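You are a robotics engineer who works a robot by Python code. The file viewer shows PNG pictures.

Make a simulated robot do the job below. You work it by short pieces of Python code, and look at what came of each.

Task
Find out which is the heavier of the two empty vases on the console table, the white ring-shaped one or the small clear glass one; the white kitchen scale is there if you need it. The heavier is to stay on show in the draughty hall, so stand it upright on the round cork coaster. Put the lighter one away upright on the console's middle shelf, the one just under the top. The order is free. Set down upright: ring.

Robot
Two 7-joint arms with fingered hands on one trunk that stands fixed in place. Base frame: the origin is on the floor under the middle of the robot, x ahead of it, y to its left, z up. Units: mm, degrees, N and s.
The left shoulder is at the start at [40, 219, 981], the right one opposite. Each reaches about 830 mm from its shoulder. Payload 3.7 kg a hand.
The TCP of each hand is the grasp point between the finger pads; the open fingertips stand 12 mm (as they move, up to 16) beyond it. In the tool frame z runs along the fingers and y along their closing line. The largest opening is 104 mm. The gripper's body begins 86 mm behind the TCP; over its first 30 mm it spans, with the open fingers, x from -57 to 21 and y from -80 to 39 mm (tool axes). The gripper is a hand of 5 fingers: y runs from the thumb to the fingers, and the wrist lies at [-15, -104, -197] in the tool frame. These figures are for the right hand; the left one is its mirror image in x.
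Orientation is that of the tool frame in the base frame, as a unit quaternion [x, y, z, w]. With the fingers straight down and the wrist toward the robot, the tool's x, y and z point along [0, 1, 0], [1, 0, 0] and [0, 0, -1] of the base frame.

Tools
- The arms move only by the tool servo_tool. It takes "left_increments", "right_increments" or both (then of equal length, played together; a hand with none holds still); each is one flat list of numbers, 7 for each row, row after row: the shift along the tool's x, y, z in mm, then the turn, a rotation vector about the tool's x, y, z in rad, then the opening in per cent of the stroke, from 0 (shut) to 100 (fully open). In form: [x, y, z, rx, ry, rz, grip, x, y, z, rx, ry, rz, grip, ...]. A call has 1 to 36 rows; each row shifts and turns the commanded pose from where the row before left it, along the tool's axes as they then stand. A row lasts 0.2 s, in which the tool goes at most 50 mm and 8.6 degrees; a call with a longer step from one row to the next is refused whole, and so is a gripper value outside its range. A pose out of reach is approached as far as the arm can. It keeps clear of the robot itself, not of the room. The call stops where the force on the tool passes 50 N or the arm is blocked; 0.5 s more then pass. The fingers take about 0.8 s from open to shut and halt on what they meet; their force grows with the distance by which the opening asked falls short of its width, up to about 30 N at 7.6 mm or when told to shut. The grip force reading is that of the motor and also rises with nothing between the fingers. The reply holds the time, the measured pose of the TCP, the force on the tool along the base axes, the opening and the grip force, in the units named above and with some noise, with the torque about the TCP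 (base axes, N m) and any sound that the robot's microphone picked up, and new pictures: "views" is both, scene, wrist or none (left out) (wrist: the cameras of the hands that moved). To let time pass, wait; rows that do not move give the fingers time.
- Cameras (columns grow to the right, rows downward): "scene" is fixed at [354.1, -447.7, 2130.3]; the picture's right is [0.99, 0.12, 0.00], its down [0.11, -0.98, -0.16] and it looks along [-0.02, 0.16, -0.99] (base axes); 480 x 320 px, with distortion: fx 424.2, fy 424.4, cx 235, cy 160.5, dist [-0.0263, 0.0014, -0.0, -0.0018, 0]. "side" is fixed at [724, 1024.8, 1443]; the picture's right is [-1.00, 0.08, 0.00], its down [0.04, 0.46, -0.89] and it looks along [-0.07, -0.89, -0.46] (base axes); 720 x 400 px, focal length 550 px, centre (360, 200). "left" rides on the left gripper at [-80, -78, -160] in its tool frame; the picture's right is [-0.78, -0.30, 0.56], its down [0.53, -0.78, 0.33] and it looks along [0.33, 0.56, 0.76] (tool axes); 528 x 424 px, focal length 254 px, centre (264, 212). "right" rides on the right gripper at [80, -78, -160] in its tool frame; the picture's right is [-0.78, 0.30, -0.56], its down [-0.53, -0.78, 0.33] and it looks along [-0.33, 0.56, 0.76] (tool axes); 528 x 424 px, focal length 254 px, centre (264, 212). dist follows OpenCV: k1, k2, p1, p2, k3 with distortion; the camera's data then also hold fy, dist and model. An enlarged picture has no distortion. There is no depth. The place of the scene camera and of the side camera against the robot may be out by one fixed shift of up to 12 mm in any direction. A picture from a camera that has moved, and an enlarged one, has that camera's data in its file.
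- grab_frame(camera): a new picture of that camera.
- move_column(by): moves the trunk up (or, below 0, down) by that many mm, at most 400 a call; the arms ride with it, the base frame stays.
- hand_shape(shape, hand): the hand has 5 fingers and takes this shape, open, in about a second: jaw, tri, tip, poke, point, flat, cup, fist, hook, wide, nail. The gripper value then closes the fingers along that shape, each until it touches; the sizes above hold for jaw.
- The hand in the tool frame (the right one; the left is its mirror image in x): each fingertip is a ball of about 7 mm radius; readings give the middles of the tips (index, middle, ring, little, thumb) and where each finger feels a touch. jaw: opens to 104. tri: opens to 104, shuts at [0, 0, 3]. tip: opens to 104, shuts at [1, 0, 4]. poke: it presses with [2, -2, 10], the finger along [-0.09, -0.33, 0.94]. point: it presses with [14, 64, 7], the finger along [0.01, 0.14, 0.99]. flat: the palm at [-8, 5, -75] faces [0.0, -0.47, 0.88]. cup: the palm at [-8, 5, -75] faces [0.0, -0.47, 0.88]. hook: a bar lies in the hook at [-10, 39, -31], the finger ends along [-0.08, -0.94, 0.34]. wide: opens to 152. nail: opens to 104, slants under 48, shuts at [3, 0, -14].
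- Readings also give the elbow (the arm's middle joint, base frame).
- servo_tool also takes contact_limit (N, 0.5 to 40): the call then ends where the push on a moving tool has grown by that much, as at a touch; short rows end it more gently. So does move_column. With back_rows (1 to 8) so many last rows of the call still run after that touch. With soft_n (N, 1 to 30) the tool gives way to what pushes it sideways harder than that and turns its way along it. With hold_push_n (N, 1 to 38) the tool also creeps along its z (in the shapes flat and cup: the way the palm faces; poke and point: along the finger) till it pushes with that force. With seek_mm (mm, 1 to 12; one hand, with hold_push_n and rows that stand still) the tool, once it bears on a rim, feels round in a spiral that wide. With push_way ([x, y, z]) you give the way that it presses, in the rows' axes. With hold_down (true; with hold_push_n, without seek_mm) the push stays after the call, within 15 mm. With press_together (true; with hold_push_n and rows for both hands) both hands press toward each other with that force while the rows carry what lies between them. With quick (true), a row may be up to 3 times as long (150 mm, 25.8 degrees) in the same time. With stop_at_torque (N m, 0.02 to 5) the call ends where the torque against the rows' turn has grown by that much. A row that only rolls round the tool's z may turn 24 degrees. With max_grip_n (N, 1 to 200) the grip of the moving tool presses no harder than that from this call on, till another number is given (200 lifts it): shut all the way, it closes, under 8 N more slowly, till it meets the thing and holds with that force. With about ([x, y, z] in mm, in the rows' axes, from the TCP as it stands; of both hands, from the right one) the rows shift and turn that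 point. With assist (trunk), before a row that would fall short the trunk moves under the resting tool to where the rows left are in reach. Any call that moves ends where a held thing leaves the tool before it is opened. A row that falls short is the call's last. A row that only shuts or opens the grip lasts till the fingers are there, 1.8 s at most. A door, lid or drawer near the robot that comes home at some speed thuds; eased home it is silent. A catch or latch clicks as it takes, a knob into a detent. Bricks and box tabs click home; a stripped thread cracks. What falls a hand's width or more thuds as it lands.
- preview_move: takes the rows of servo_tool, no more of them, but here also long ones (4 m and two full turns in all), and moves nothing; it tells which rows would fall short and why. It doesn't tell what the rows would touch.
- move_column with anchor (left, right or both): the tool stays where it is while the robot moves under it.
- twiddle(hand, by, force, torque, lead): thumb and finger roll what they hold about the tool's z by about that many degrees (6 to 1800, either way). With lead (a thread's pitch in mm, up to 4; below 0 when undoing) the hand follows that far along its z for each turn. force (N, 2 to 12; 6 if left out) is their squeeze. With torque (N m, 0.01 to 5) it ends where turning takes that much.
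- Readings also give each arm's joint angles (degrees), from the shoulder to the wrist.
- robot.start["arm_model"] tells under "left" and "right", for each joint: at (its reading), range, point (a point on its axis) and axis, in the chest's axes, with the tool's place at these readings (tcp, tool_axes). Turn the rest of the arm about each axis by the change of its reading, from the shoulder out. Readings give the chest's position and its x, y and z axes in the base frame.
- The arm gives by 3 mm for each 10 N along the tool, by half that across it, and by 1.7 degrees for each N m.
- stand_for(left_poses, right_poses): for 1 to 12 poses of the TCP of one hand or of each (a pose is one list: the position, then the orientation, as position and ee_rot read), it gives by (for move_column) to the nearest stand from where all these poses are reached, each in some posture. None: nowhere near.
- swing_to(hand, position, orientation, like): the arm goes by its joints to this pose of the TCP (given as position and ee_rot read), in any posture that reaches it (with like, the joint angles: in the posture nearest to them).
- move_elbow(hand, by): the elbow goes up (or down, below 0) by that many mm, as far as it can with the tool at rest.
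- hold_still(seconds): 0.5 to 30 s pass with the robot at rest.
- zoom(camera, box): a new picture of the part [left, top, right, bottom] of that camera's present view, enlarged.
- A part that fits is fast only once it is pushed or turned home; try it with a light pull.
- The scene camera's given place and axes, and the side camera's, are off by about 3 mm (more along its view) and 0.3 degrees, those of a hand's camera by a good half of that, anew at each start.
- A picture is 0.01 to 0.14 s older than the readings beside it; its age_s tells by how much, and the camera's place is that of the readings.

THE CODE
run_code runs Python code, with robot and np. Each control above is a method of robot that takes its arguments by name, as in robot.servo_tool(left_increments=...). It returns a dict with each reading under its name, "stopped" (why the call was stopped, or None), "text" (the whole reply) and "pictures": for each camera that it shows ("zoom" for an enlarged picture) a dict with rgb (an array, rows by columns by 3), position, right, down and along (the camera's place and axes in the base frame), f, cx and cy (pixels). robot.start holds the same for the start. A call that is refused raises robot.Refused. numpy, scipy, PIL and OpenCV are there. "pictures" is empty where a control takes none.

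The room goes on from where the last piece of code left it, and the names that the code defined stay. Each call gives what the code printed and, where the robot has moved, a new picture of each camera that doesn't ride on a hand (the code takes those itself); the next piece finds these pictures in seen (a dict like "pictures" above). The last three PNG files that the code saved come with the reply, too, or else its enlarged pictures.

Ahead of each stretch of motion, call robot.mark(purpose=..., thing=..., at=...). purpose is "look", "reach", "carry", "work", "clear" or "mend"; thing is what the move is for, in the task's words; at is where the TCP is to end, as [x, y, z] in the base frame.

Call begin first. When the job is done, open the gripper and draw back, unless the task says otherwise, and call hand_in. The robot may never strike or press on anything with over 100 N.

Request:
begin()

```text
The code runs in /workdir/runs/start0.
time_s: 0.0
left_position: [423.3, -42.6, 1007.9]
left_ee_rot: [0.707, 0.707, 0.0, -0.001]
left_ft_force: [0.6, -0.3, 0.2]
left_moment: [0.01, 0.0, -0.03]
left_gripper_width: 103.7
left_finger_force: 0.2
left_shape: jaw
left_fingertips: [[-5.9, 58.1, 3.0], [11.3, 59.3, 3.3], [27.4, 59.9, -0.2], [43.2, 56.8, -18.9], [0.4, -59.0, 1.6]]
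left_joint angles: [125.2, 11.8, -85.7, 97.2, 88.7, -94.1, 85.3]
left_elbow: [294.3, 263.4, 1165.4]
right_position: [240.9, -351.8, 1025.4]
right_ee_rot: [0.707, 0.707, 0.001, -0.001]
right_ft_force: [0.1, 0.1, 0.0]
right_moment: [-0.03, -0.04, 0.01]
right_gripper_width: 103.5
right_finger_force: 0.1
right_shape: jaw
right_fingertips: [[6.3, 57.9, 2.9], [-10.8, 58.6, 4.4], [-28.1, 59.1, 0.7], [-42.7, 57.0, -19.5], [0.3, -59.5, 2.2]]
right_joint angles: [55.5, 92.4, 11.6, 129.1, 111.8, -111.4, 43.1]
right_elbow: [40.2, -533.9, 1009.7]
trunk travel left (down, up): [-218.0, 254.0]
chest position: [1.1, -1.8, 980.2]
chest axes: [[1.0, 0.0, -0.0001], [0.0, 1.0, 0.0019], [0.0001, -0.0019, 1.0]]
at 0 s; pictures: scene, side
```

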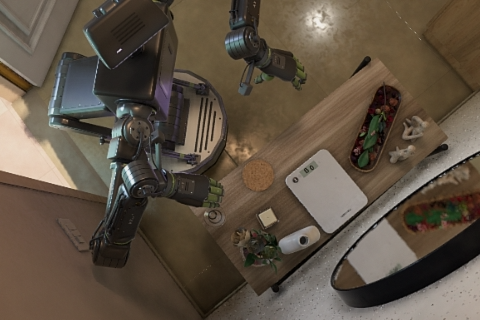

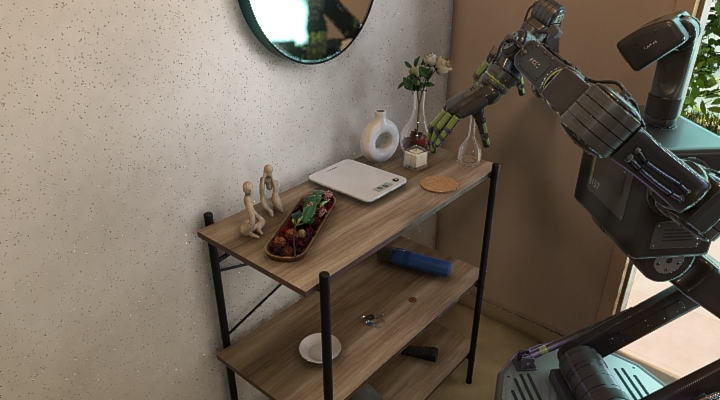

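```python
import numpy as np, json
from PIL import Image
print(robot.start.keys())
for k,v in robot.start['pictures'].items():
    print(k,{a:b for a,b in v.items() if a!='rgb'})
print(json.dumps(robot.start['arm_model']))
z1=robot.zoom(camera='scene',box=[180,140,360,300])
z2=robot.zoom(camera='side',box=[340,40,520,210])
z3=robot.zoom(camera='side',box=[190,160,520,400])
for i,z in enumerate([z1,z2,z3]):
    p=z['pictures']['zoom']; print({a:b for a,b in p.items() if a!='rgb'},p['rgb'].shape)
```

```text
dict_keys(['stopped', 'text', 'time_s', 'left_position', 'left_ee_rot', 'left_ft_force', 'left_moment', 'left_gripper_width', 'left_finger_force', 'left_shape', 'left_fingertips', 'left_joint angles', 'left_elbow', 'right_position', 'right_ee_rot', 'right_ft_force', 'right_moment', 'right_gripper_width', 'right_finger_force', 'right_shape', 'right_fingertips', 'right_joint angles', 'right_elbow', 'trunk travel left (down, up)', 'chest position', 'chest axes', 'pictures', 'arm_model'])
scene {'position': array([ 354.1, -447.7, 2130.3]), 'right': array([0.9932, 0.1164, 0.    ]), 'down': array([ 0.1148, -0.9797, -0.1644]), 'along': array([-0.0191,  0.1633, -0.9864]), 'f': 424.2, 'cx': 235.0, 'cy': 160.5, 'fy': 424.4, 'dist': array([-0.0263,  0.0014, -0.    , -0.0018,  0.    ]), 'model': 'radial', 'age_s': 0.037}
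right {'position': array([ 163.1, -272. , 1184.9]), 'right': array([ 0.297 , -0.7771,  0.5549]), 'down': array([-0.7773, -0.5343, -0.3323]), 'along': array([ 0.5547, -0.3326, -0.7627]), 'f': 254.3, 'cx': 264.0, 'cy': 212.0, 'age_s': 0.027}
left {'position': array([ 345. , -123.3, 1169.3]), 'right': array([-0.2942, -0.776 , -0.558 ]), 'down': array([-0.7767,  0.5343, -0.3336]), 'along': array([ 0.5571,  0.3352, -0.7598]), 'f': 254.3, 'cx': 264.0, 'cy': 212.0, 'age_s': 0.017}
side {'position': array([ 724. , 1024.8, 1443. ]), 'right': array([-0.9965,  0.0831,  0.    ]), 'down': array([ 0.0381,  0.4568, -0.8888]), 'along': array([-0.0739, -0.8857, -0.4584]), 'f': 549.5, 'cx': 360.0, 'cy': 200.0, 'age_s': 0.023}
{"left": {"at": [125.18, 11.82, -85.68, 97.19, 88.73, -94.11, 85.29], "range": [[-66.0, 170.0], [-23.0, 147.0], [-147.0, 147.0], [2.0, 144.0], [-164.0, 164.0], [-115.0, 115.0], [-172.0, 172.0]], "point": [[40.0, 152.5, 0.3], [40.0, 221.0, 0.2], [116.1, 240.6, 53.8], [296.2, 266.8, 182.6], [314.5, 175.4, 204.4], [318.9, -22.5, 226.2], [352.0, -22.6, 182.2]], "axis": [[0.0, -1.0, 0.0019], [-0.5762, 0.0016, 0.8173], [-0.8, -0.2059, -0.5636], [0.5872, -0.0753, -0.8059], [-0.0224, 0.9938, -0.1092], [-0.7959, -0.0838, -0.5996], [-0.6019, 0.0021, 0.7986]], "slides": [false, false, false, false, false, false, false], "tcp": [423.4, -38.0, 29.0], "tool_axes": [[-0.0001, 1.0, -0.0027], [1.0, 0.0001, 0.0001], [0.0001, -0.0027, -1.0]]}, "right": {"at": [55.53, 92.41, 11.58, 129.09, 111.83, -111.37, 43.07], "range": [[-66.0, 170.0], [-23.0, 147.0], [-147.0, 147.0], [2.0, 144.0], [-164.0, 164.0], [-115.0, 115.0], [-172.0, 172.0]], "point": [[40.0, -148.7, 0.9], [40.0, -217.3, 1.0], [36.7, -312.3, 3.5], [36.8, -534.0, 27.6], [71.5, -489.6, 105.1], [135.9, -362.6, 244.2], [169.1, -362.7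, 200.3]], "axis": [[0.0, -1.0, 0.0019], [-0.5659, -0.0016, -0.8245], [-0.0346, -0.9991, 0.0257], [-0.9206, 0.0419, 0.3884], [0.3238, 0.6379, 0.6988], [0.5451, -0.7294, 0.4133], [0.6021, -0.0024, -0.7984]], "slides": [false, false, false, false, false, false, false], "tcp": [240.5, -348.1, 46.9], "tool_axes": [[0.0001, 1.0, -0.0029], [1.0, -0.0001, 0.0004], [0.0004, -0.0029, -1.0]]}}
{'position': array([ 354.1, -447.7, 2130.3]), 'right': array([0.9932, 0.1164, 0.    ]), 'down': array([ 0.1148, -0.9797, -0.1644]), 'along': array([-0.0191,  0.1633, -0.9864]), 'f': 843.6, 'cx': 169.4, 'cy': 40.9, 'age_s': 0.037} (320, 480, 3)
{'position': array([ 724. , 1024.8, 1443. ]), 'right': array([-0.9965,  0.0831,  0.    ]), 'down': array([ 0.0381,  0.4568, -0.8888]), 'along': array([-0.0739, -0.8857, -0.4584]), 'f': 1292.9, 'cx': 195.3, 'cy': 376.5, 'age_s': 0.023} (400, 720, 3)
{'position': array([ 724. , 1024.8, 1443. ]), 'right': array([-0.9965,  0.0831,  0.    ]), 'down': array([ 0.0381,  0.4568, -0.8888]), 'along': array([-0.0739, -0.8857, -0.4584]), 'f': 915.8, 'cx': 368.3, 'cy': 66.7, 'age_s': 0.023} (400, 720, 3)
at 0 s; pictures: 002_zoom.png, 003_zoom.png, 004_zoom.png
```

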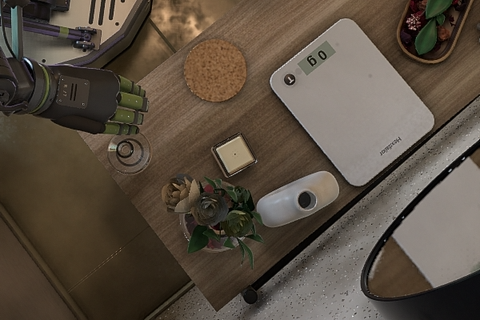

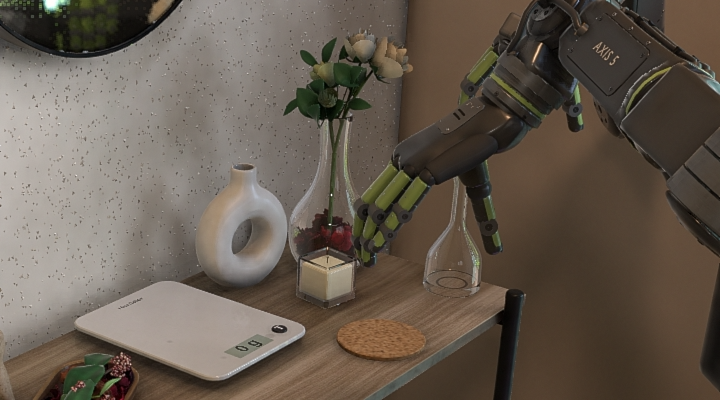

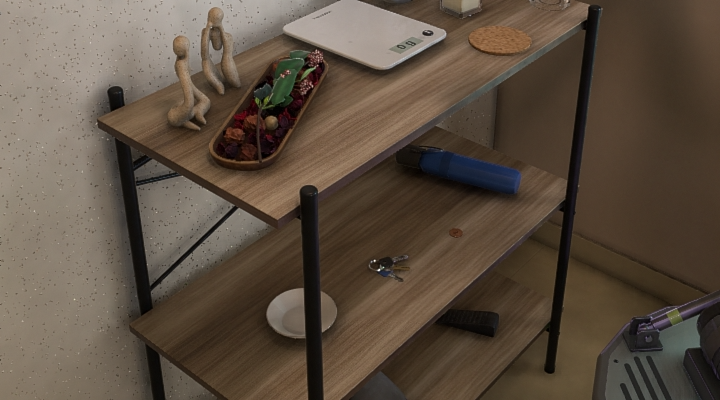

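```python
import cv2
from scipy.spatial.transform import Rotation as Rot
S=robot.start['pictures']
Z={}
def zm(cam,box,name=None):
    z=robot.zoom(camera=cam,box=box)['pictures']['zoom']
    if name: Z[name]=z
    return z
def save(p,name,s=1):
    im=p['rgb'] if isinstance(p,dict) else p
    if s!=1: im=cv2.resize(im,None,fx=s,fy=s,interpolation=cv2.INTER_CUBIC)
    Image.fromarray(im).save(name)
a=zm('scene',[190,190,280,250],'sc_glass')
b=zm('scene',[255,205,345,265],'sc_ring')
c=zm('side',[345,100,465,167],'sd_ring')
d=zm('side',[410,105,530,172],'sd_glass')
save(np.vstack([np.hstack([a['rgb'],b['rgb']])]),'a.png',1.5)
save(np.vstack([c['rgb'],d['rgb']]),'b.png',1.5)
save(np.hstack([S['left']['rgb'],S['right']['rgb']]),'c.png',1.5)
for k in Z: print(k,{a:b for a,b in Z[k].items() if a in('f','cx','cy')})
```

```text
sc_glass {'f': 2258.2, 'cx': 239.7, 'cy': -157.2}
sc_ring {'f': 2248.8, 'cx': -106.2, 'cy': -236.1}
sd_ring {'f': 3280.6, 'cx': 91.3, 'cy': 597.0}
sd_glass {'f': 3280.6, 'cx': -296.7, 'cy': 567.2}
at 0 s; pictures: a.png, b.png, c.png
```

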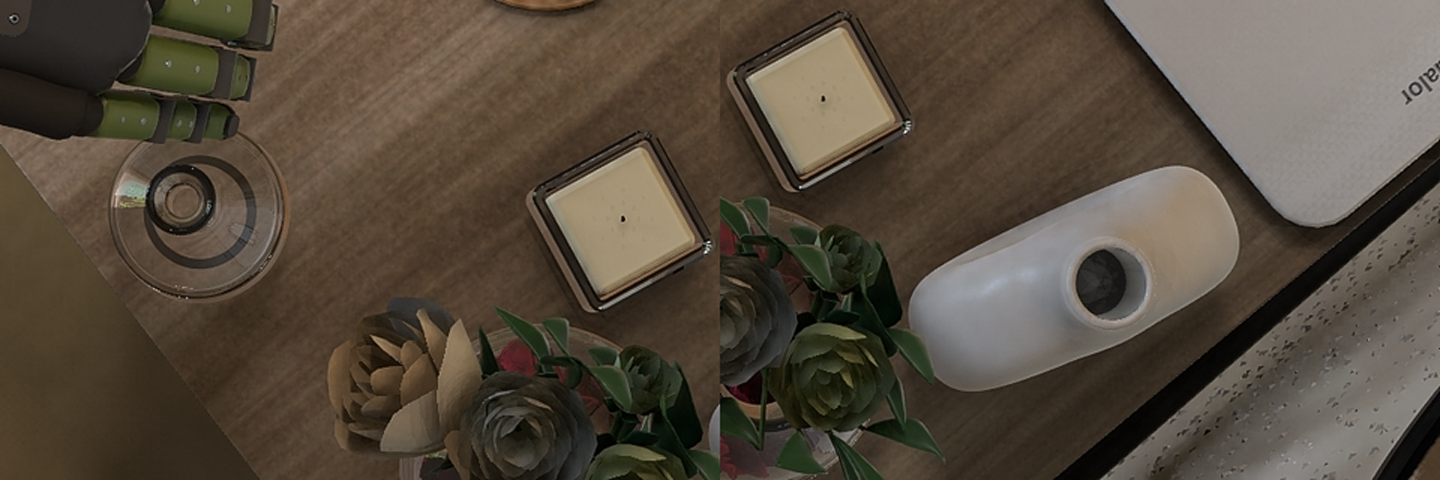

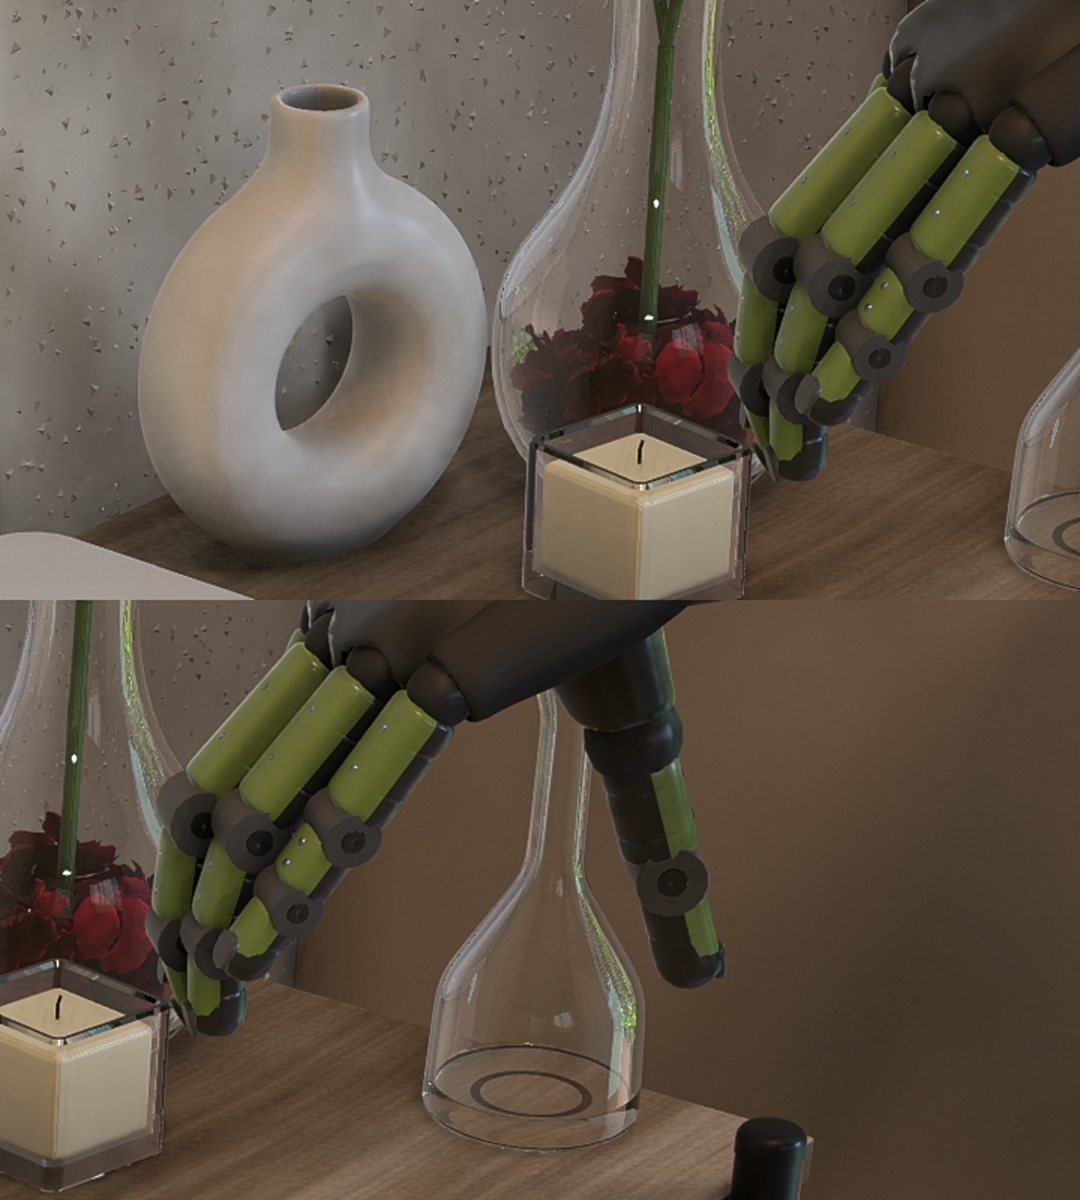

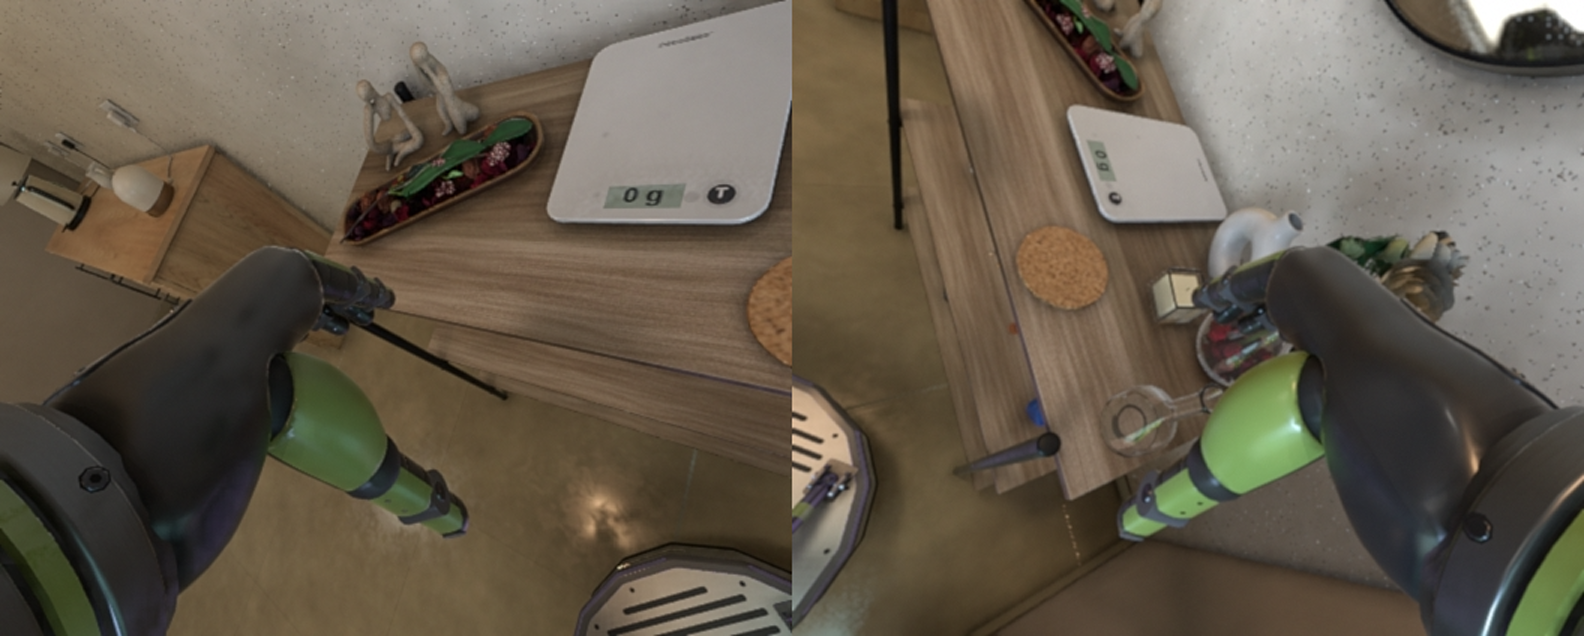

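```python
def ray(p,u,v):
    x=(u-p['cx'])/p['f']; y=(v-p['cy'])/p.get('fy',p['f'])
    if 'dist' in p and p.get('dist') is not None:
        K=np.array([[p['f'],0,p['cx']],[0,p.get('fy',p['f']),p['cy']],[0,0,1]])
        x,y=cv2.undistortPoints(np.array([[[u,v]]],float),K,np.array(p['dist']))[0,0]
    d=x*np.array(p['right'])+y*np.array(p['down'])+np.array(p['along'])
    return np.array(p['position'],float),d/np.linalg.norm(d)
def tri(*obs):
    A=np.zeros((3,3));b=np.zeros(3);rs=[]
    for p,u,v in obs:
        o,d=ray(p,u,v);M=np.eye(3)-np.outer(d,d);A+=M;b+=M@o;rs.append((o,M))
    X=np.linalg.solve(A,b)
    return X.round(1),[round(float(np.linalg.norm(M@(X-o))),1) for o,M in rs]
def atz(p,u,v,z):
    o,d=ray(p,u,v);return (o+d*(z-o[2])/d[2]).round(1)
def proj(p,X):
    X=np.atleast_2d(np.array(X,float))-p['position']
    c=np.stack([X@p['right'],X@p['down'],X@p['along']],1)
    if p.get('dist') is not None:
        K=np.array([[p['f'],0,p['cx']],[0,p.get('fy',p['f']),p['cy']],[0,0,1]])
        return cv2.projectPoints(c,np.zeros(3),np.zeros(3),K,np.array(p['dist']))[0][:,0]
    return np.stack([p['f']*c[:,0]/c[:,2]+p['cx'],p['f']*c[:,1]/c[:,2]+p['cy']],1)
def grid(p,name,s=2,step=50):
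    im=cv2.resize(p['rgb'],None,fx=s,fy=s,interpolation=cv2.INTER_CUBIC).copy()
    h,w=p['rgb'].shape[:2]
    for u in range(0,w,step):
        for v in range(0,h,step):
            cv2.drawMarker(im,(int((u+.5)*s),int((v+.5)*s)),(0,255,255),cv2.MARKER_CROSS,6,1)
        cv2.putText(im,str(u),(int(u*s)+2,12),0,0.4,(255,255,0),1)
    for v in range(0,h,step): cv2.putText(im,str(v),(2,int(v*s)+12),0,0.4,(255,255,0),1)
    if name: Image.fromarray(im).save(name)
    return im
a=zm('right',[130,50,370,243],'r_all')
b=zm('right',[150,220,330,365],'r_glass')
c=zm('left',[340,0,528,170],'l_scale')
grid(a,'a.png');grid(b,'b.png');grid(c,'c.png')
```

```text
at 0 s; pictures: a.png, b.png, c.png
```

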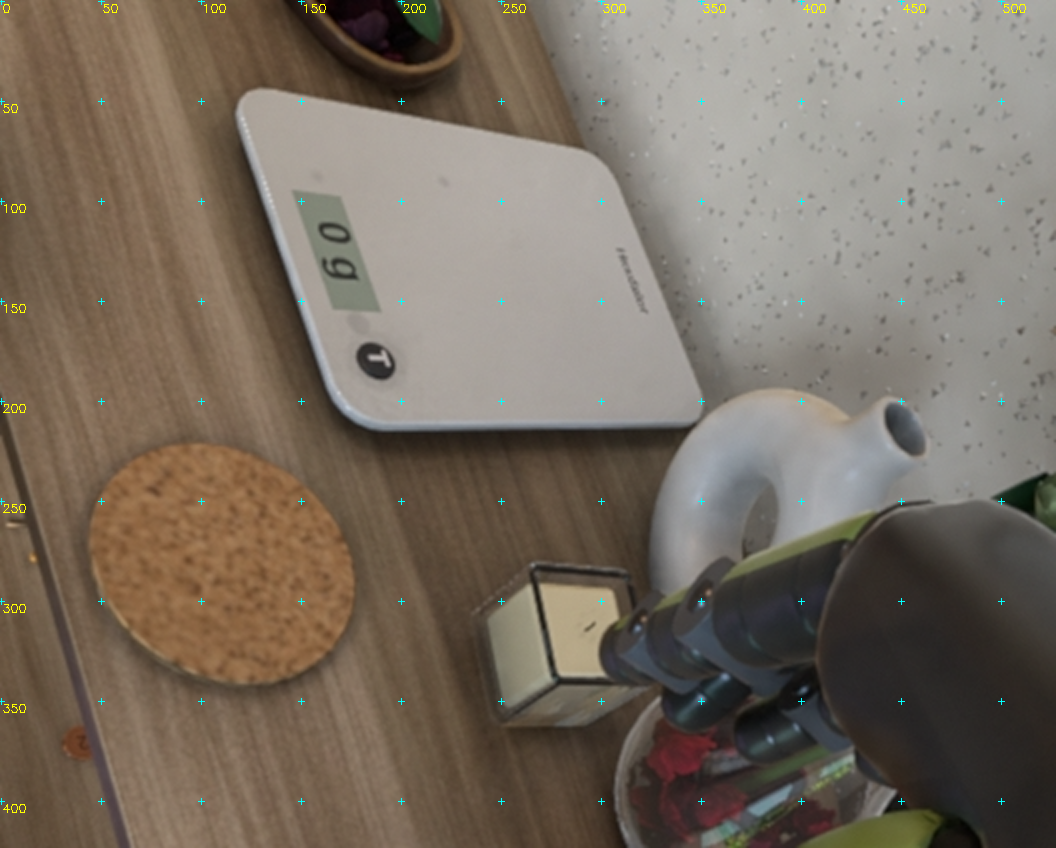

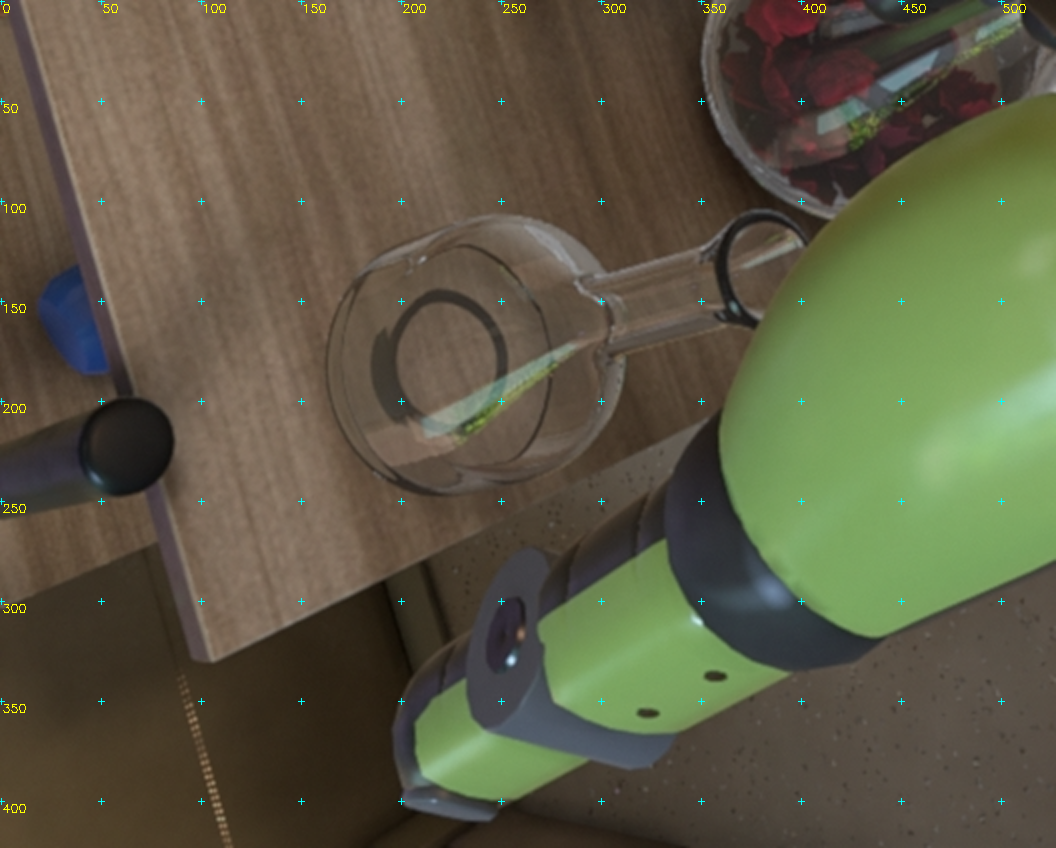

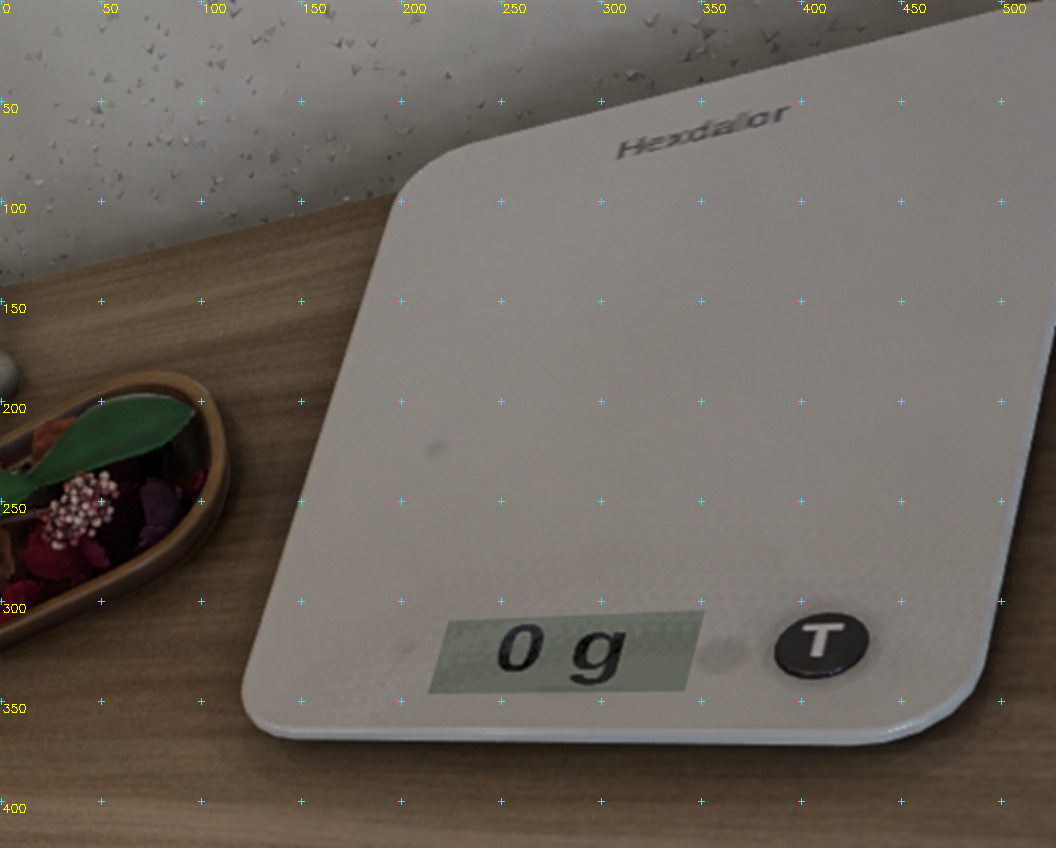

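```python
a=zm('scene',[235,140,375,233],'sc_scale')
b=zm('side',[300,140,510,257],'sd_scale')
c=zm('side',[250,220,500,400],'sd_shelf')
grid(a,'a.png');grid(b,'b.png');grid(c,'c.png')
```

```text
at 0 s; pictures: a.png, b.png, c.png
```

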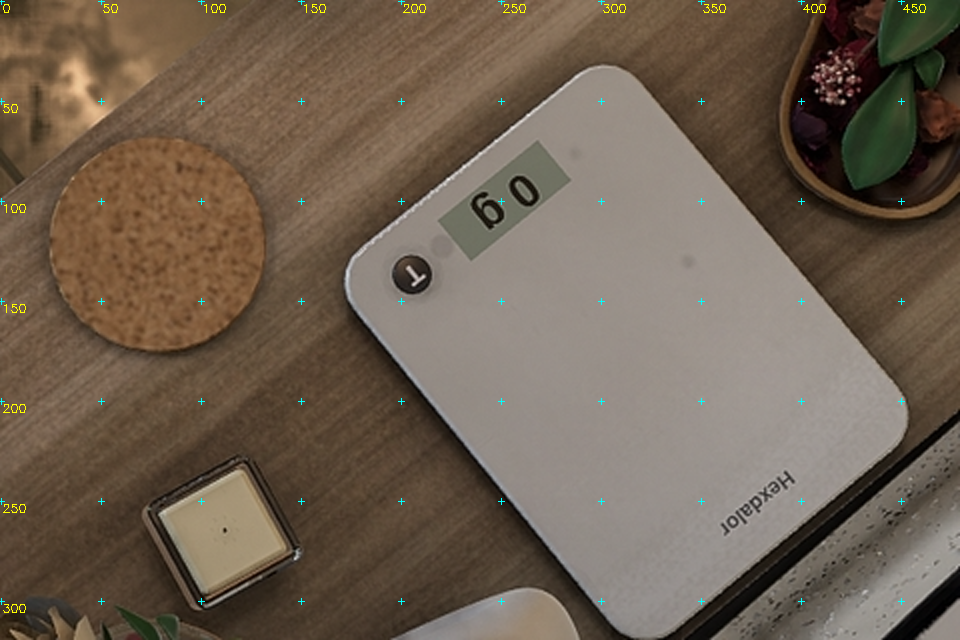

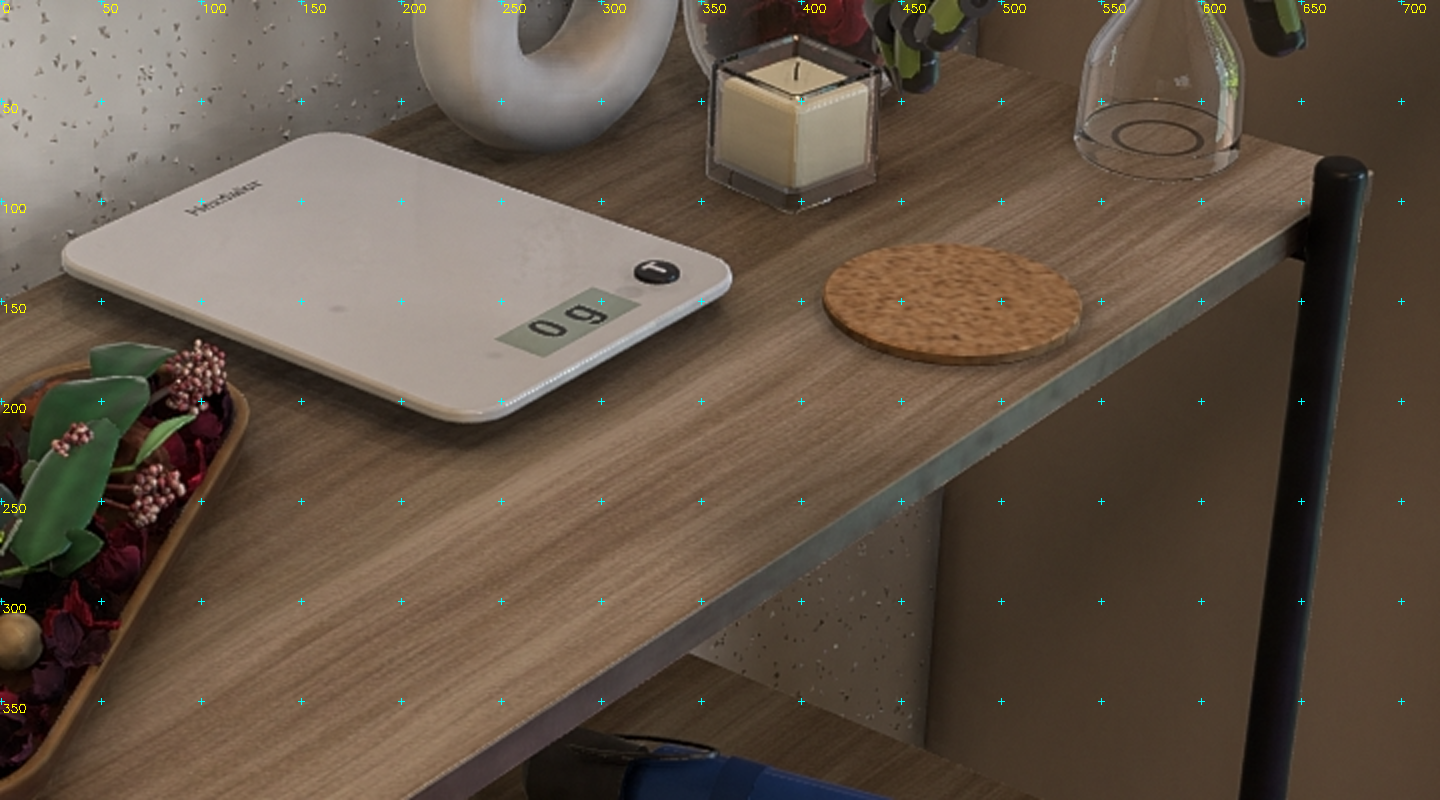

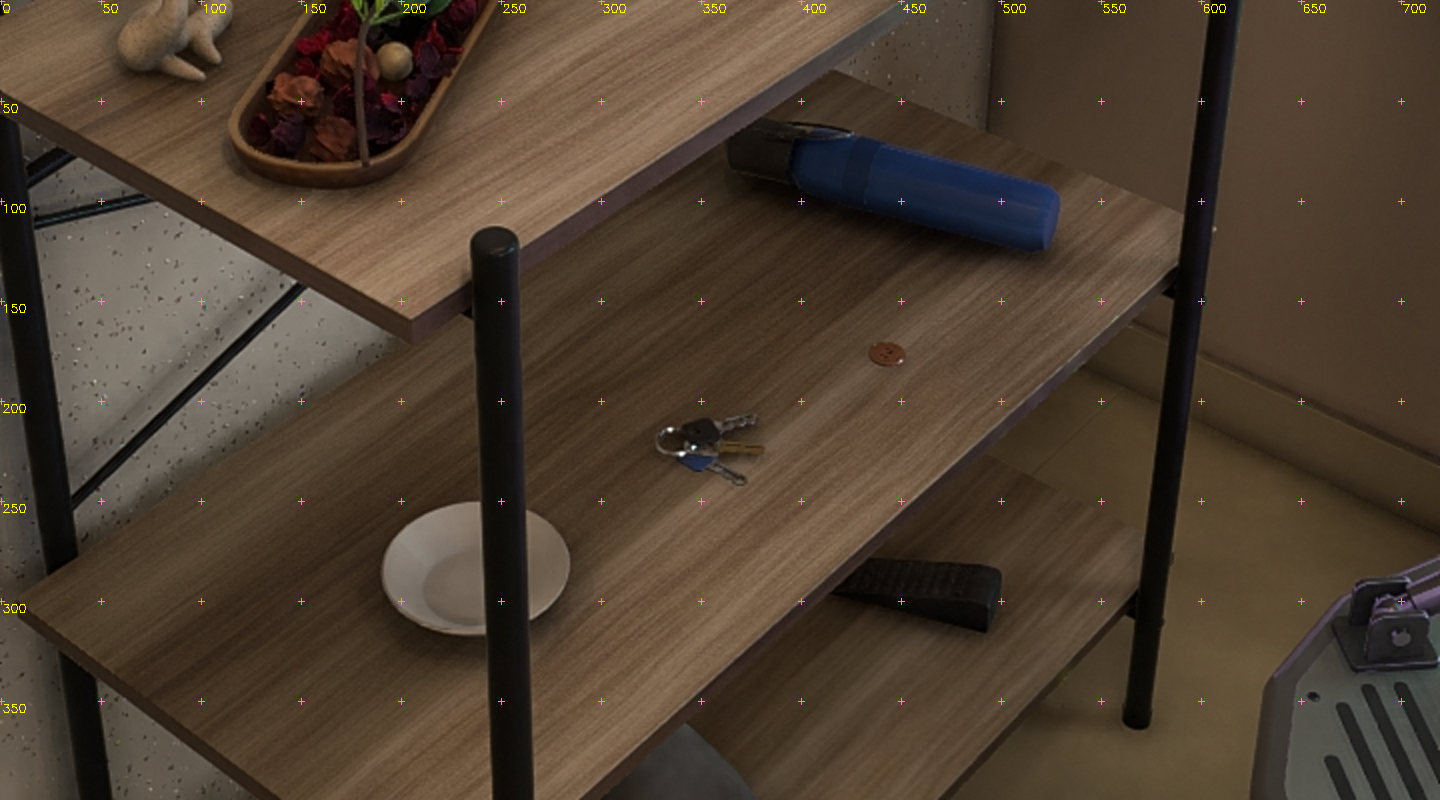

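```python
def o(n,x,y,s=2): return (Z[n],x/s,y/s)
pts={
'T':[o('r_all',376,361),o('l_scale',822,645),o('sc_scale',412,274),o('sd_scale',657,271)],
'd1':[o('r_all',292,190),o('l_scale',428,693),o('sc_scale',540,141),o('sd_scale',545,357)],
'd2':[o('r_all',341,196),o('l_scale',449,620),o('sc_scale',571,181),o('sd_scale',496,339)],
'd3':[o('r_all',381,312),o('l_scale',705,610),o('sc_scale',471,260),o('sd_scale',593,287)],
'd4':[o('r_all',331,310),o('l_scale',686,690),o('sc_scale',438,220),o('sd_scale',641,304)],
'spot':[o('r_all',444,181),o('l_scale',435,449),o('sc_scale',688,262),o('sd_scale',338,309)],
}
for k,v in pts.items():
    print(k,'hand',tri(*v[:2]),'fixed',tri(*v[2:]),'all',tri(*v))
print('coaster',tri(o('sc_scale',158,244),o('sd_scale',952,300)),tri(o('sc_scale',158,244),o('sd_scale',952,300),o('r_all',224,563)))
print('wick',tri(o('sc_scale',225,530),o('sd_scale',797,62)),tri(o('sc_scale',225,530),o('sd_scale',797,62),o('r_all',595,623)))
print('ringtop',tri(o('sc_ring',1108-720,285,1.5),o('sd_ring',320,98,1.5)),tri(o('sc_ring',1108-720,285,1.5),o('sd_ring',320,98,1.5),o('r_all',905,428)))
print('glass base ring',tri(o('sc_glass',203,213,1.5),o('sd_glass',532,1094-600,1.5)),tri(o('sc_glass',203,213,1.5),o('sd_glass',532,1094-600,1.5),o('r_glass',445,361)))
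print('glass top',tri(o('sc_glass',181,200,1.5),o('r_glass',765,268)))
print('post',tri(o('sd_scale',1341,166),o('r_glass',130,443)))
print('coin',tri(o('sd_shelf',886,353),o('r_all',79,743)))
```

```text
T hand (array([ 519.4, -279.7,  817.6]), [0.2, 0.2]) fixed (array([ 521.5, -270.8,  828.6]), [0.1, 0.1]) all (array([ 518.8, -276.1,  823.6]), [5.1, 2.5, 6.7, 2.9])
d1 hand (array([ 572.1, -211.3,  816. ]), [0.4, 0.4]) fixed (array([ 573.3, -202.9,  827.6]), [0.6, 0.6]) all (array([ 571. , -208.4,  822. ]), [5.0, 3.0, 7.3, 2.6])
d2 hand (array([ 588.9, -228.1,  816.4]), [0.3, 0.3]) fixed (array([ 589.3, -219.6,  827.4]), [0.2, 0.2]) all (array([ 587.3, -225.1,  822.1]), [4.7, 2.7, 6.8, 2.5])
d3 hand (array([ 545.6, -270.1,  817. ]), [0.1, 0.1]) fixed (array([ 547.5, -261.1,  827.4]), [0.0, 0.0]) all (array([ 545.1, -266.6,  822.4]), [4.9, 2.7, 6.9, 2.7])
d4 hand (array([ 528.5, -253.4,  816.8]), [0.2, 0.2]) fixed (array([ 531.2, -244.7,  827.4]), [0.2, 0.2]) all (array([ 528.4, -250.1,  822.2]), [5.1, 2.8, 7.0, 3.0])
spot hand (array([ 646.2, -259.4,  814.8]), [0.5, 0.5]) fixed (array([ 645.6, -250.5,  827.1]), [0.2, 0.2]) all (array([ 643.8, -256.1,  821.2]), [5.0, 2.9, 6.9, 3.3])
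coaster (array([ 406.2, -268.4,  812.8]), [0.1, 0.1]) (array([ 403.5, -272.1,  808.5]), [5.1, 2.6, 5.7])
wick (array([ 446.7, -396.3,  861.9]), [0.0, 0.0]) (array([ 444.3, -400.5,  858. ]), [5.1, 2.4, 5.7])
ringtop (array([ 543. , -451.7,  957.8]), [0.2, 0.2]) (array([ 541.4, -455.7,  953.7]), [4.5, 2.9, 5.3])
glass base ring (array([ 288.3, -410.8,  816.3]), [1.0, 1.0]) (array([ 285.4, -413.6,  814. ]), [4.6, 1.3, 5.0])
glass top (array([ 285. , -413.8,  953. ]), [3.8, 3.8])
post (array([ 227.8, -348.2,  827.8]), [1.1, 1.1])
coin (array([ 457.4, -268. ,  434. ]), [3.6, 3.6])
at 0 s; pictures: none, as the robot has not moved
```

```python
OFF=np.array([1.5,8.5,10.5])
def fix(p):
    p=dict(p)
    if not p.get('fixed') and (abs(p['position'][2]-2130.3)<1 or abs(p['position'][2]-1443)<.1):
        p['position']=np.array(p['position'])-OFF; p['fixed']=True
    return p
for k in Z: Z[k]=fix(Z[k])
S={k:fix(v) for k,v in S.items()}
def zm(cam,box,name=None):
    z=fix(robot.zoom(camera=cam,box=box)['pictures']['zoom'])
    if name: Z[name]=z
    return z
print('T',tri(o('r_all',376,361),o('l_scale',822,645),o('sc_scale',412,274),o('sd_scale',657,271)))
print('coaster',tri(o('sc_scale',158,244),o('sd_scale',952,300),o('r_all',224,563)))
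print('wick',tri(o('sc_scale',225,530),o('sd_scale',797,62),o('r_all',595,623)))
print('ringtop',tri(o('sc_ring',1108-720,285,1.5),o('sd_ring',320,98,1.5),o('r_all',905,428)))
print('glass base ring',tri(o('sc_glass',203,213,1.5),o('sd_glass',532,1094-600,1.5),o('r_glass',445,361)))
print('glass top',tri(o('sc_glass',181,200,1.5),o('r_glass',765,268)))
print('post',tri(o('sd_scale',1341,166),o('r_glass',130,443)))
print('coin',tri(o('sd_shelf',886,353),o('r_all',79,743)))
a=zm('scene',[330,40,480,190],'sc_left')
b=zm('scene',[180,220,330,320],'sc_right')
c=zm('side',[180,160,400,320],'sd_left')
grid(a,'a.png');grid(b,'b.png');grid(c,'c.png')
```

```text
T (array([ 519.7, -279.6,  817.7]), [0.3, 0.5, 0.5, 0.4])
coaster (array([ 404. , -276.2,  801.5]), [1.0, 1.2, 2.0])
wick (array([ 444.9, -405.4,  851. ]), [0.6, 0.2, 0.7])
ringtop (array([ 541.6, -460.3,  947.9]), [0.4, 0.6, 0.7])
glass base ring (array([ 285.7, -419.6,  804.7]), [2.0, 0.9, 2.0])
glass top (array([ 286.2, -420.3,  946.1]), [0.5, 0.5])
post (array([ 228.9, -349.6,  820.5]), [1.0, 1.0])
coin (array([ 458.2, -267.7,  430.7]), [3.0, 3.0])
at 0 s; pictures: a.png, b.png, c.png
```

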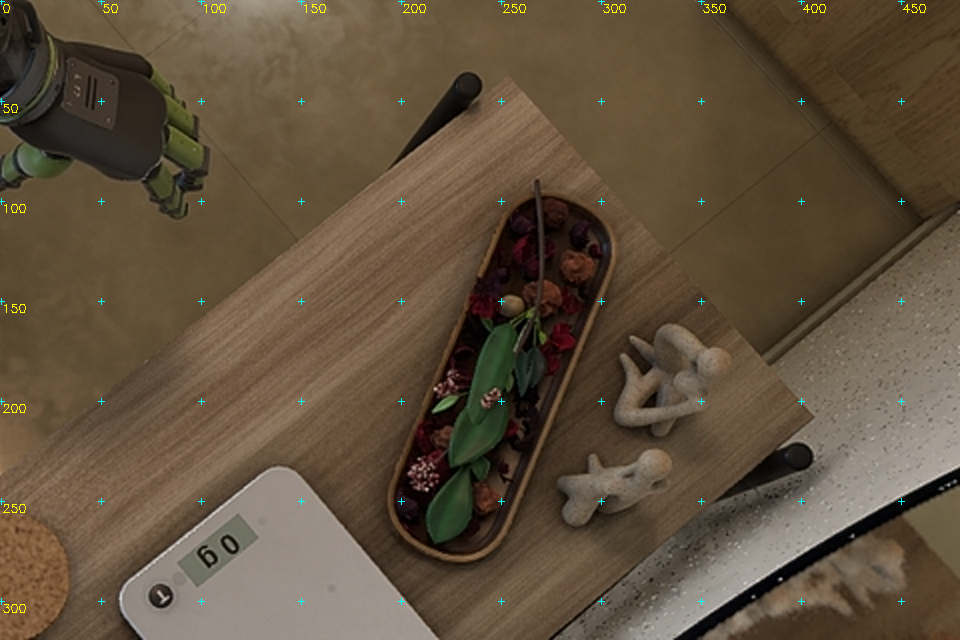

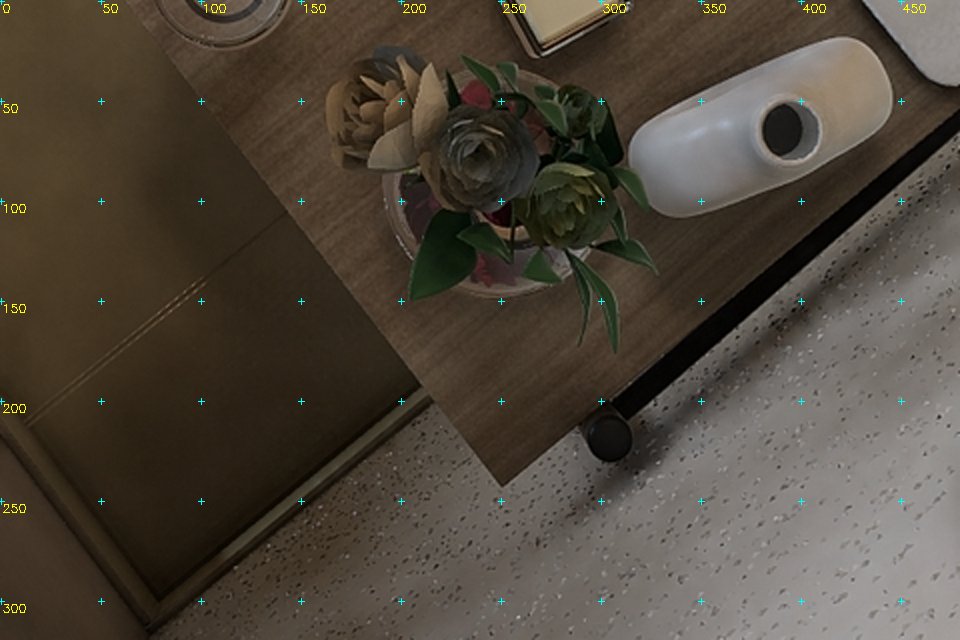

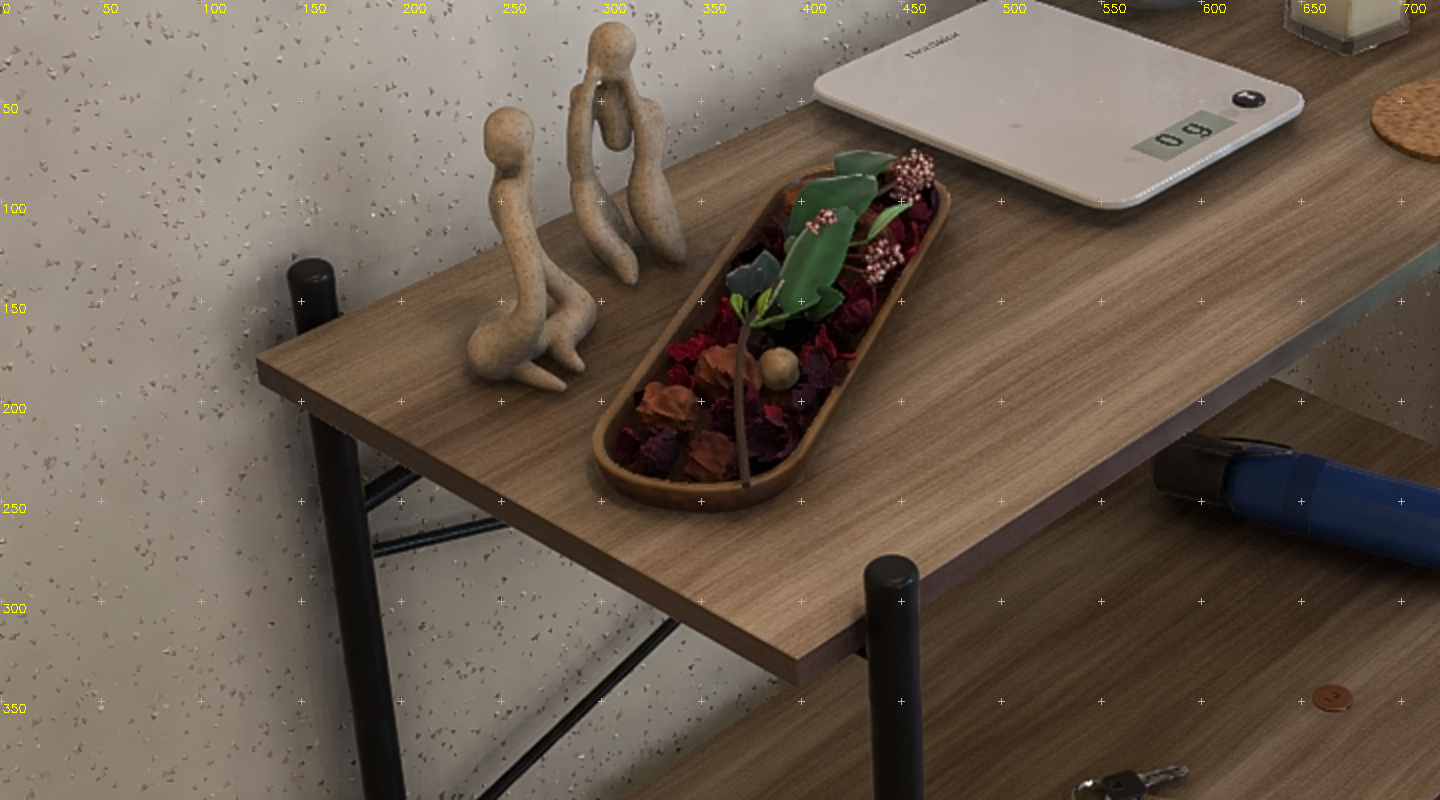

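```python
FL=tri(o('sc_left',508,77),o('sd_left',797,659));BL=tri(o('sc_left',814,416),o('sd_left',257,358))
print(FL,BL)
zt=797.5
FR=atz(*o('r_glass',212,660),zt); BR=atz(*o('sc_right',502,487),zt); print(FR,BR, atz(*o('sd_scale',1372,173),zt))
FL=FL[0];BL=BL[0]
U=(FL-FR);U[2]=0;print(np.linalg.norm(U));U/=np.linalg.norm(U); V=np.array([U[1],-U[0],0])
print('U',U,np.degrees(np.arctan2(U[1],U[0])),'V',V,np.degrees(np.arctan2(V[1],V[0])))
def uv(X): X=np.array(X,float);return np.array([(X-FR)@U,(X-FR)@V,X[2]]).round(1)
def xy(u,v,z): X=FR+u*U+v*V;X[2]=z;return X
for n,X in dict(FL=FL,BL=BL,BR=BR).items(): print(n,uv(X))
# shelf: BL corner below the top's BL
for z in [400,420,430,440,450,460]:
    print(z,'BL',uv(atz(*o('sd_shelf',18,601),z)),'BR',uv(atz(*o('sd_shelf',833,71),z)),'FR',uv(atz(*o('sd_shelf',1216,228),z)),'front',uv(atz(*o('sd_shelf',700,680),z)),'FRr',uv(atz(S['right'],(1000-792)/1.5,491/1.5,z)))
print('top underside',[ (z,uv(atz(*o('sd_left',798,685),z))) for z in (775,780,785)])
```

```text
(array([754.8, 161.4, 797.8]), [0.6, 0.6]) (array([1000.1,  -83. ,  798.9]), [0.1, 0.1])
[ 196.5 -395.6  797.5] [ 446.2 -640.6  797.5] [ 200.3 -393.8  797.5]
788.6367287921606
U [0.70793051 0.70628209 0.        ] 44.93321574497035 V [ 0.70628209 -0.70793051  0.        ] -45.06678425502965
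FL [788.6  -0.  797.8]
BL [789.7 346.3 798.9]
BR [  3.7 349.8 797.5]
400 BL [771.6 375.4 400. ] BR [-34.7 370.1 400. ] FR [-37.  21. 400.] front [558.1  25.1 400. ] FRr [1.0e-01 4.8e+00 4.0e+02]
420 BL [783.2 356.  420. ] BR [ -7.5 350.7 420. ] FR [ -9.7   8.6 420. ] front [573.8  12.4 420. ] FRr [  1.8   1.9 420. ]
430 BL [789.  346.3 430. ] BR [  6.1 341.  430. ] FR [  4.    2.3 430. ] front [581.7   6.1 430. ] FRr [2.5e+00 4.0e-01 4.3e+02]
440 BL [794.8 336.6 440. ] BR [ 19.7 331.4 440. ] FR [ 17.6  -4.1 440. ] front [ 5.895e+02 -2.000e-01  4.400e+02] FRr [  3.3  -1.1 440. ]
450 BL [800.5 326.9 450. ] BR [ 33.3 321.7 450. ] FR [ 31.2 -10.3 450. ] front [597.4  -6.6 450. ] FRr [  4.2  -2.6 450. ]
460 BL [806.3 317.1 460. ] BR [ 46.9 312.1 460. ] FR [ 44.8 -16.6 460. ] front [605.3 -12.9 460. ] FRr [  5.  -4. 460.]
top underside [(775, array([779.5,  11. , 775. ])), (780, array([784. ,   6.2, 780. ])), (785, array([788.6,   1.2, 785. ]))]
at 0 s; pictures: none, as the robot has not moved
```

```python
zs=429
for n,X in dict(coaster=[404,-276.5,802],wick=[444.9,-405.4,851],ring=[541.6,-460.3,948],glass=[286,-420,946],post=[228.9,-349.6,820.5],T=[519.7,-279.6,817.7],rsh=[40,-219,981],lsh=[40,219,981]).items(): print(n,uv(X))
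print('scale corners',[ (atz(*o('sc_scale',x,y),816.5),uv(atz(*o('sc_scale',x,y),816.5))) for x,y in [(335,272),(607,50),(921,425),(648,654)]])
for n,(x,y,z) in dict(coin=(886,353,430),keysL=(655,440,433),keysR=(765,450,431),keys3=(745,484,431),dishc=(476,568,450),dishL=(382,570,450),dishR=(571,566,450),umbA=(1050,218,450),umbB=(735,150,450)).items(): print(n,uv(atz(*o('sd_shelf',x,y),z)),atz(*o('sd_shelf',x,y),z))
# profile of axis-symmetric things from side view
def prof(p,u,v,C):
    oo,d=ray(p,u,v); n=np.array([C[0]-oo[0],C[1]-oo[1],0]);n/=np.linalg.norm(n)
    t=((np.array([C[0],C[1],0])-oo)@n)/(d@n);X=oo+t*d
    return round(float((X-np.array([C[0],C[1],0]))@np.array([-n[1],n[0],0])),1),round(float(X[2]),1)
G=[286,-420]
for y,xl,xr in [(1100,422,639),(1010,433,645),(940,466,620),(870,523,585),(800,531,587),(740,537,590)]:
    print('glass',prof(Z['sd_glass'],xl/1.5,(y-600)/1.5,G),prof(Z['sd_glass'],xr/1.5,(y-600)/1.5,G))
Rg=[541.6,-460.3]
for y,xl,xr in [(100,272,370),(125,270,370),(150,267,371),(170,259,380),(200,227,424),(250,183,467),(330,146,487),(400,139,478),(500,165,418),(555,240,340)]:
    print('ring',prof(Z['sd_ring'],xl/1.5,y/1.5,Rg),prof(Z['sd_ring'],xr/1.5,y/1.5,Rg))
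for x,y in [(918,352),(1228,200),(908,320),(1240,240),(960,391),(1175,166),(1040,215),(1100,350)]:
    print(atz(*o('sc_ring',x-720,y,1.5),858))
a=zm('side',[385,40,475,170],'sd_flow');grid(a,'a.png')
```

```text
coaster [231.   62.2 802. ]
wick [168.9 182.4 851. ]
ring [198.6 289.5 948. ]
glass [ 46.1  80.5 946. ]
post [ 55.4  -9.7 820.5]
T [310.7 146.2 817.7]
rsh [  13.9 -235.6  981. ]
lsh [ 323.3 -545.6  981. ]
scale corners [(array([ 485.3, -282.2,  816.5]), array([284.5, 123.7, 816.5])), (array([ 599.4, -165.5,  816.5]), array([447.7, 121.7, 816.5])), (array([ 753.7, -320.4,  816.5]), array([447.6, 340.3, 816.5])), (array([ 639.9, -435.8,  816.5]), array([285.5, 341.6, 816.5]))]
coin [274.7  98.2 430. ] [ 460.3 -271.1  430. ]
keysL [444.2 155.4 433. ] [ 620.7 -191.9  433. ]
keysR [405.1  98.2 431. ] [ 552.6 -179.   431. ]
keys3 [438.2  87.9 431. ] [ 568.8 -148.3  431. ]
dishc [613.2 147.5 450. ] [734.8 -66.9 450. ]
dishL [649.5 187.6 450. ] [788.8 -69.7 450. ]
dishR [576.6 106.8 450. ] [680.1 -64.  450. ]
umbA [ 95.9  85.1 450. ] [ 324.5 -388.1  450. ]
umbB [170.9 309.5 450. ] [ 536.1 -494.   450. ]
glass (34.3, 800.2) (-34.3, 806.4)
glass (33.3, 831.8) (-33.1, 837.5)
glass (24.9, 856.6) (-23.0, 860.5)
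glass (9.2, 881.6) (-10.0, 883.1)
glass (8.8, 904.9) (-8.4, 906.2)
glass (8.7, 924.7) (-7.5, 925.9)
ring (15.1, 946.4) (-15.6, 946.8)
ring (15.7, 938.3) (-15.8, 938.7)
ring (16.5, 930.0) (-16.3, 930.5)
ring (18.9, 923.4) (-19.2, 923.9)
ring (29.0, 913.3) (-33.4, 914.2)
ring (42.9, 896.4) (-47.5, 897.7)
ring (54.6, 869.2) (-54.7, 870.8)
ring (56.9, 845.1) (-52.6, 846.8)
ring (48.4, 810.3) (-34.2, 811.6)
ring (23.7, 791.1) (-9.1, 791.7)
[ 488.7 -492.6  858. ]
[ 596.9 -424.6  858. ]
[ 483.9 -481.6  858. ]
[ 602.6 -438.6  858. ]
[ 505.4 -504.7  858. ]
[ 576.4 -414.5  858. ]
[ 528.5 -438.1  858. ]
[ 554.9 -484.1  858. ]
at 0 s; pictures: a.png
```

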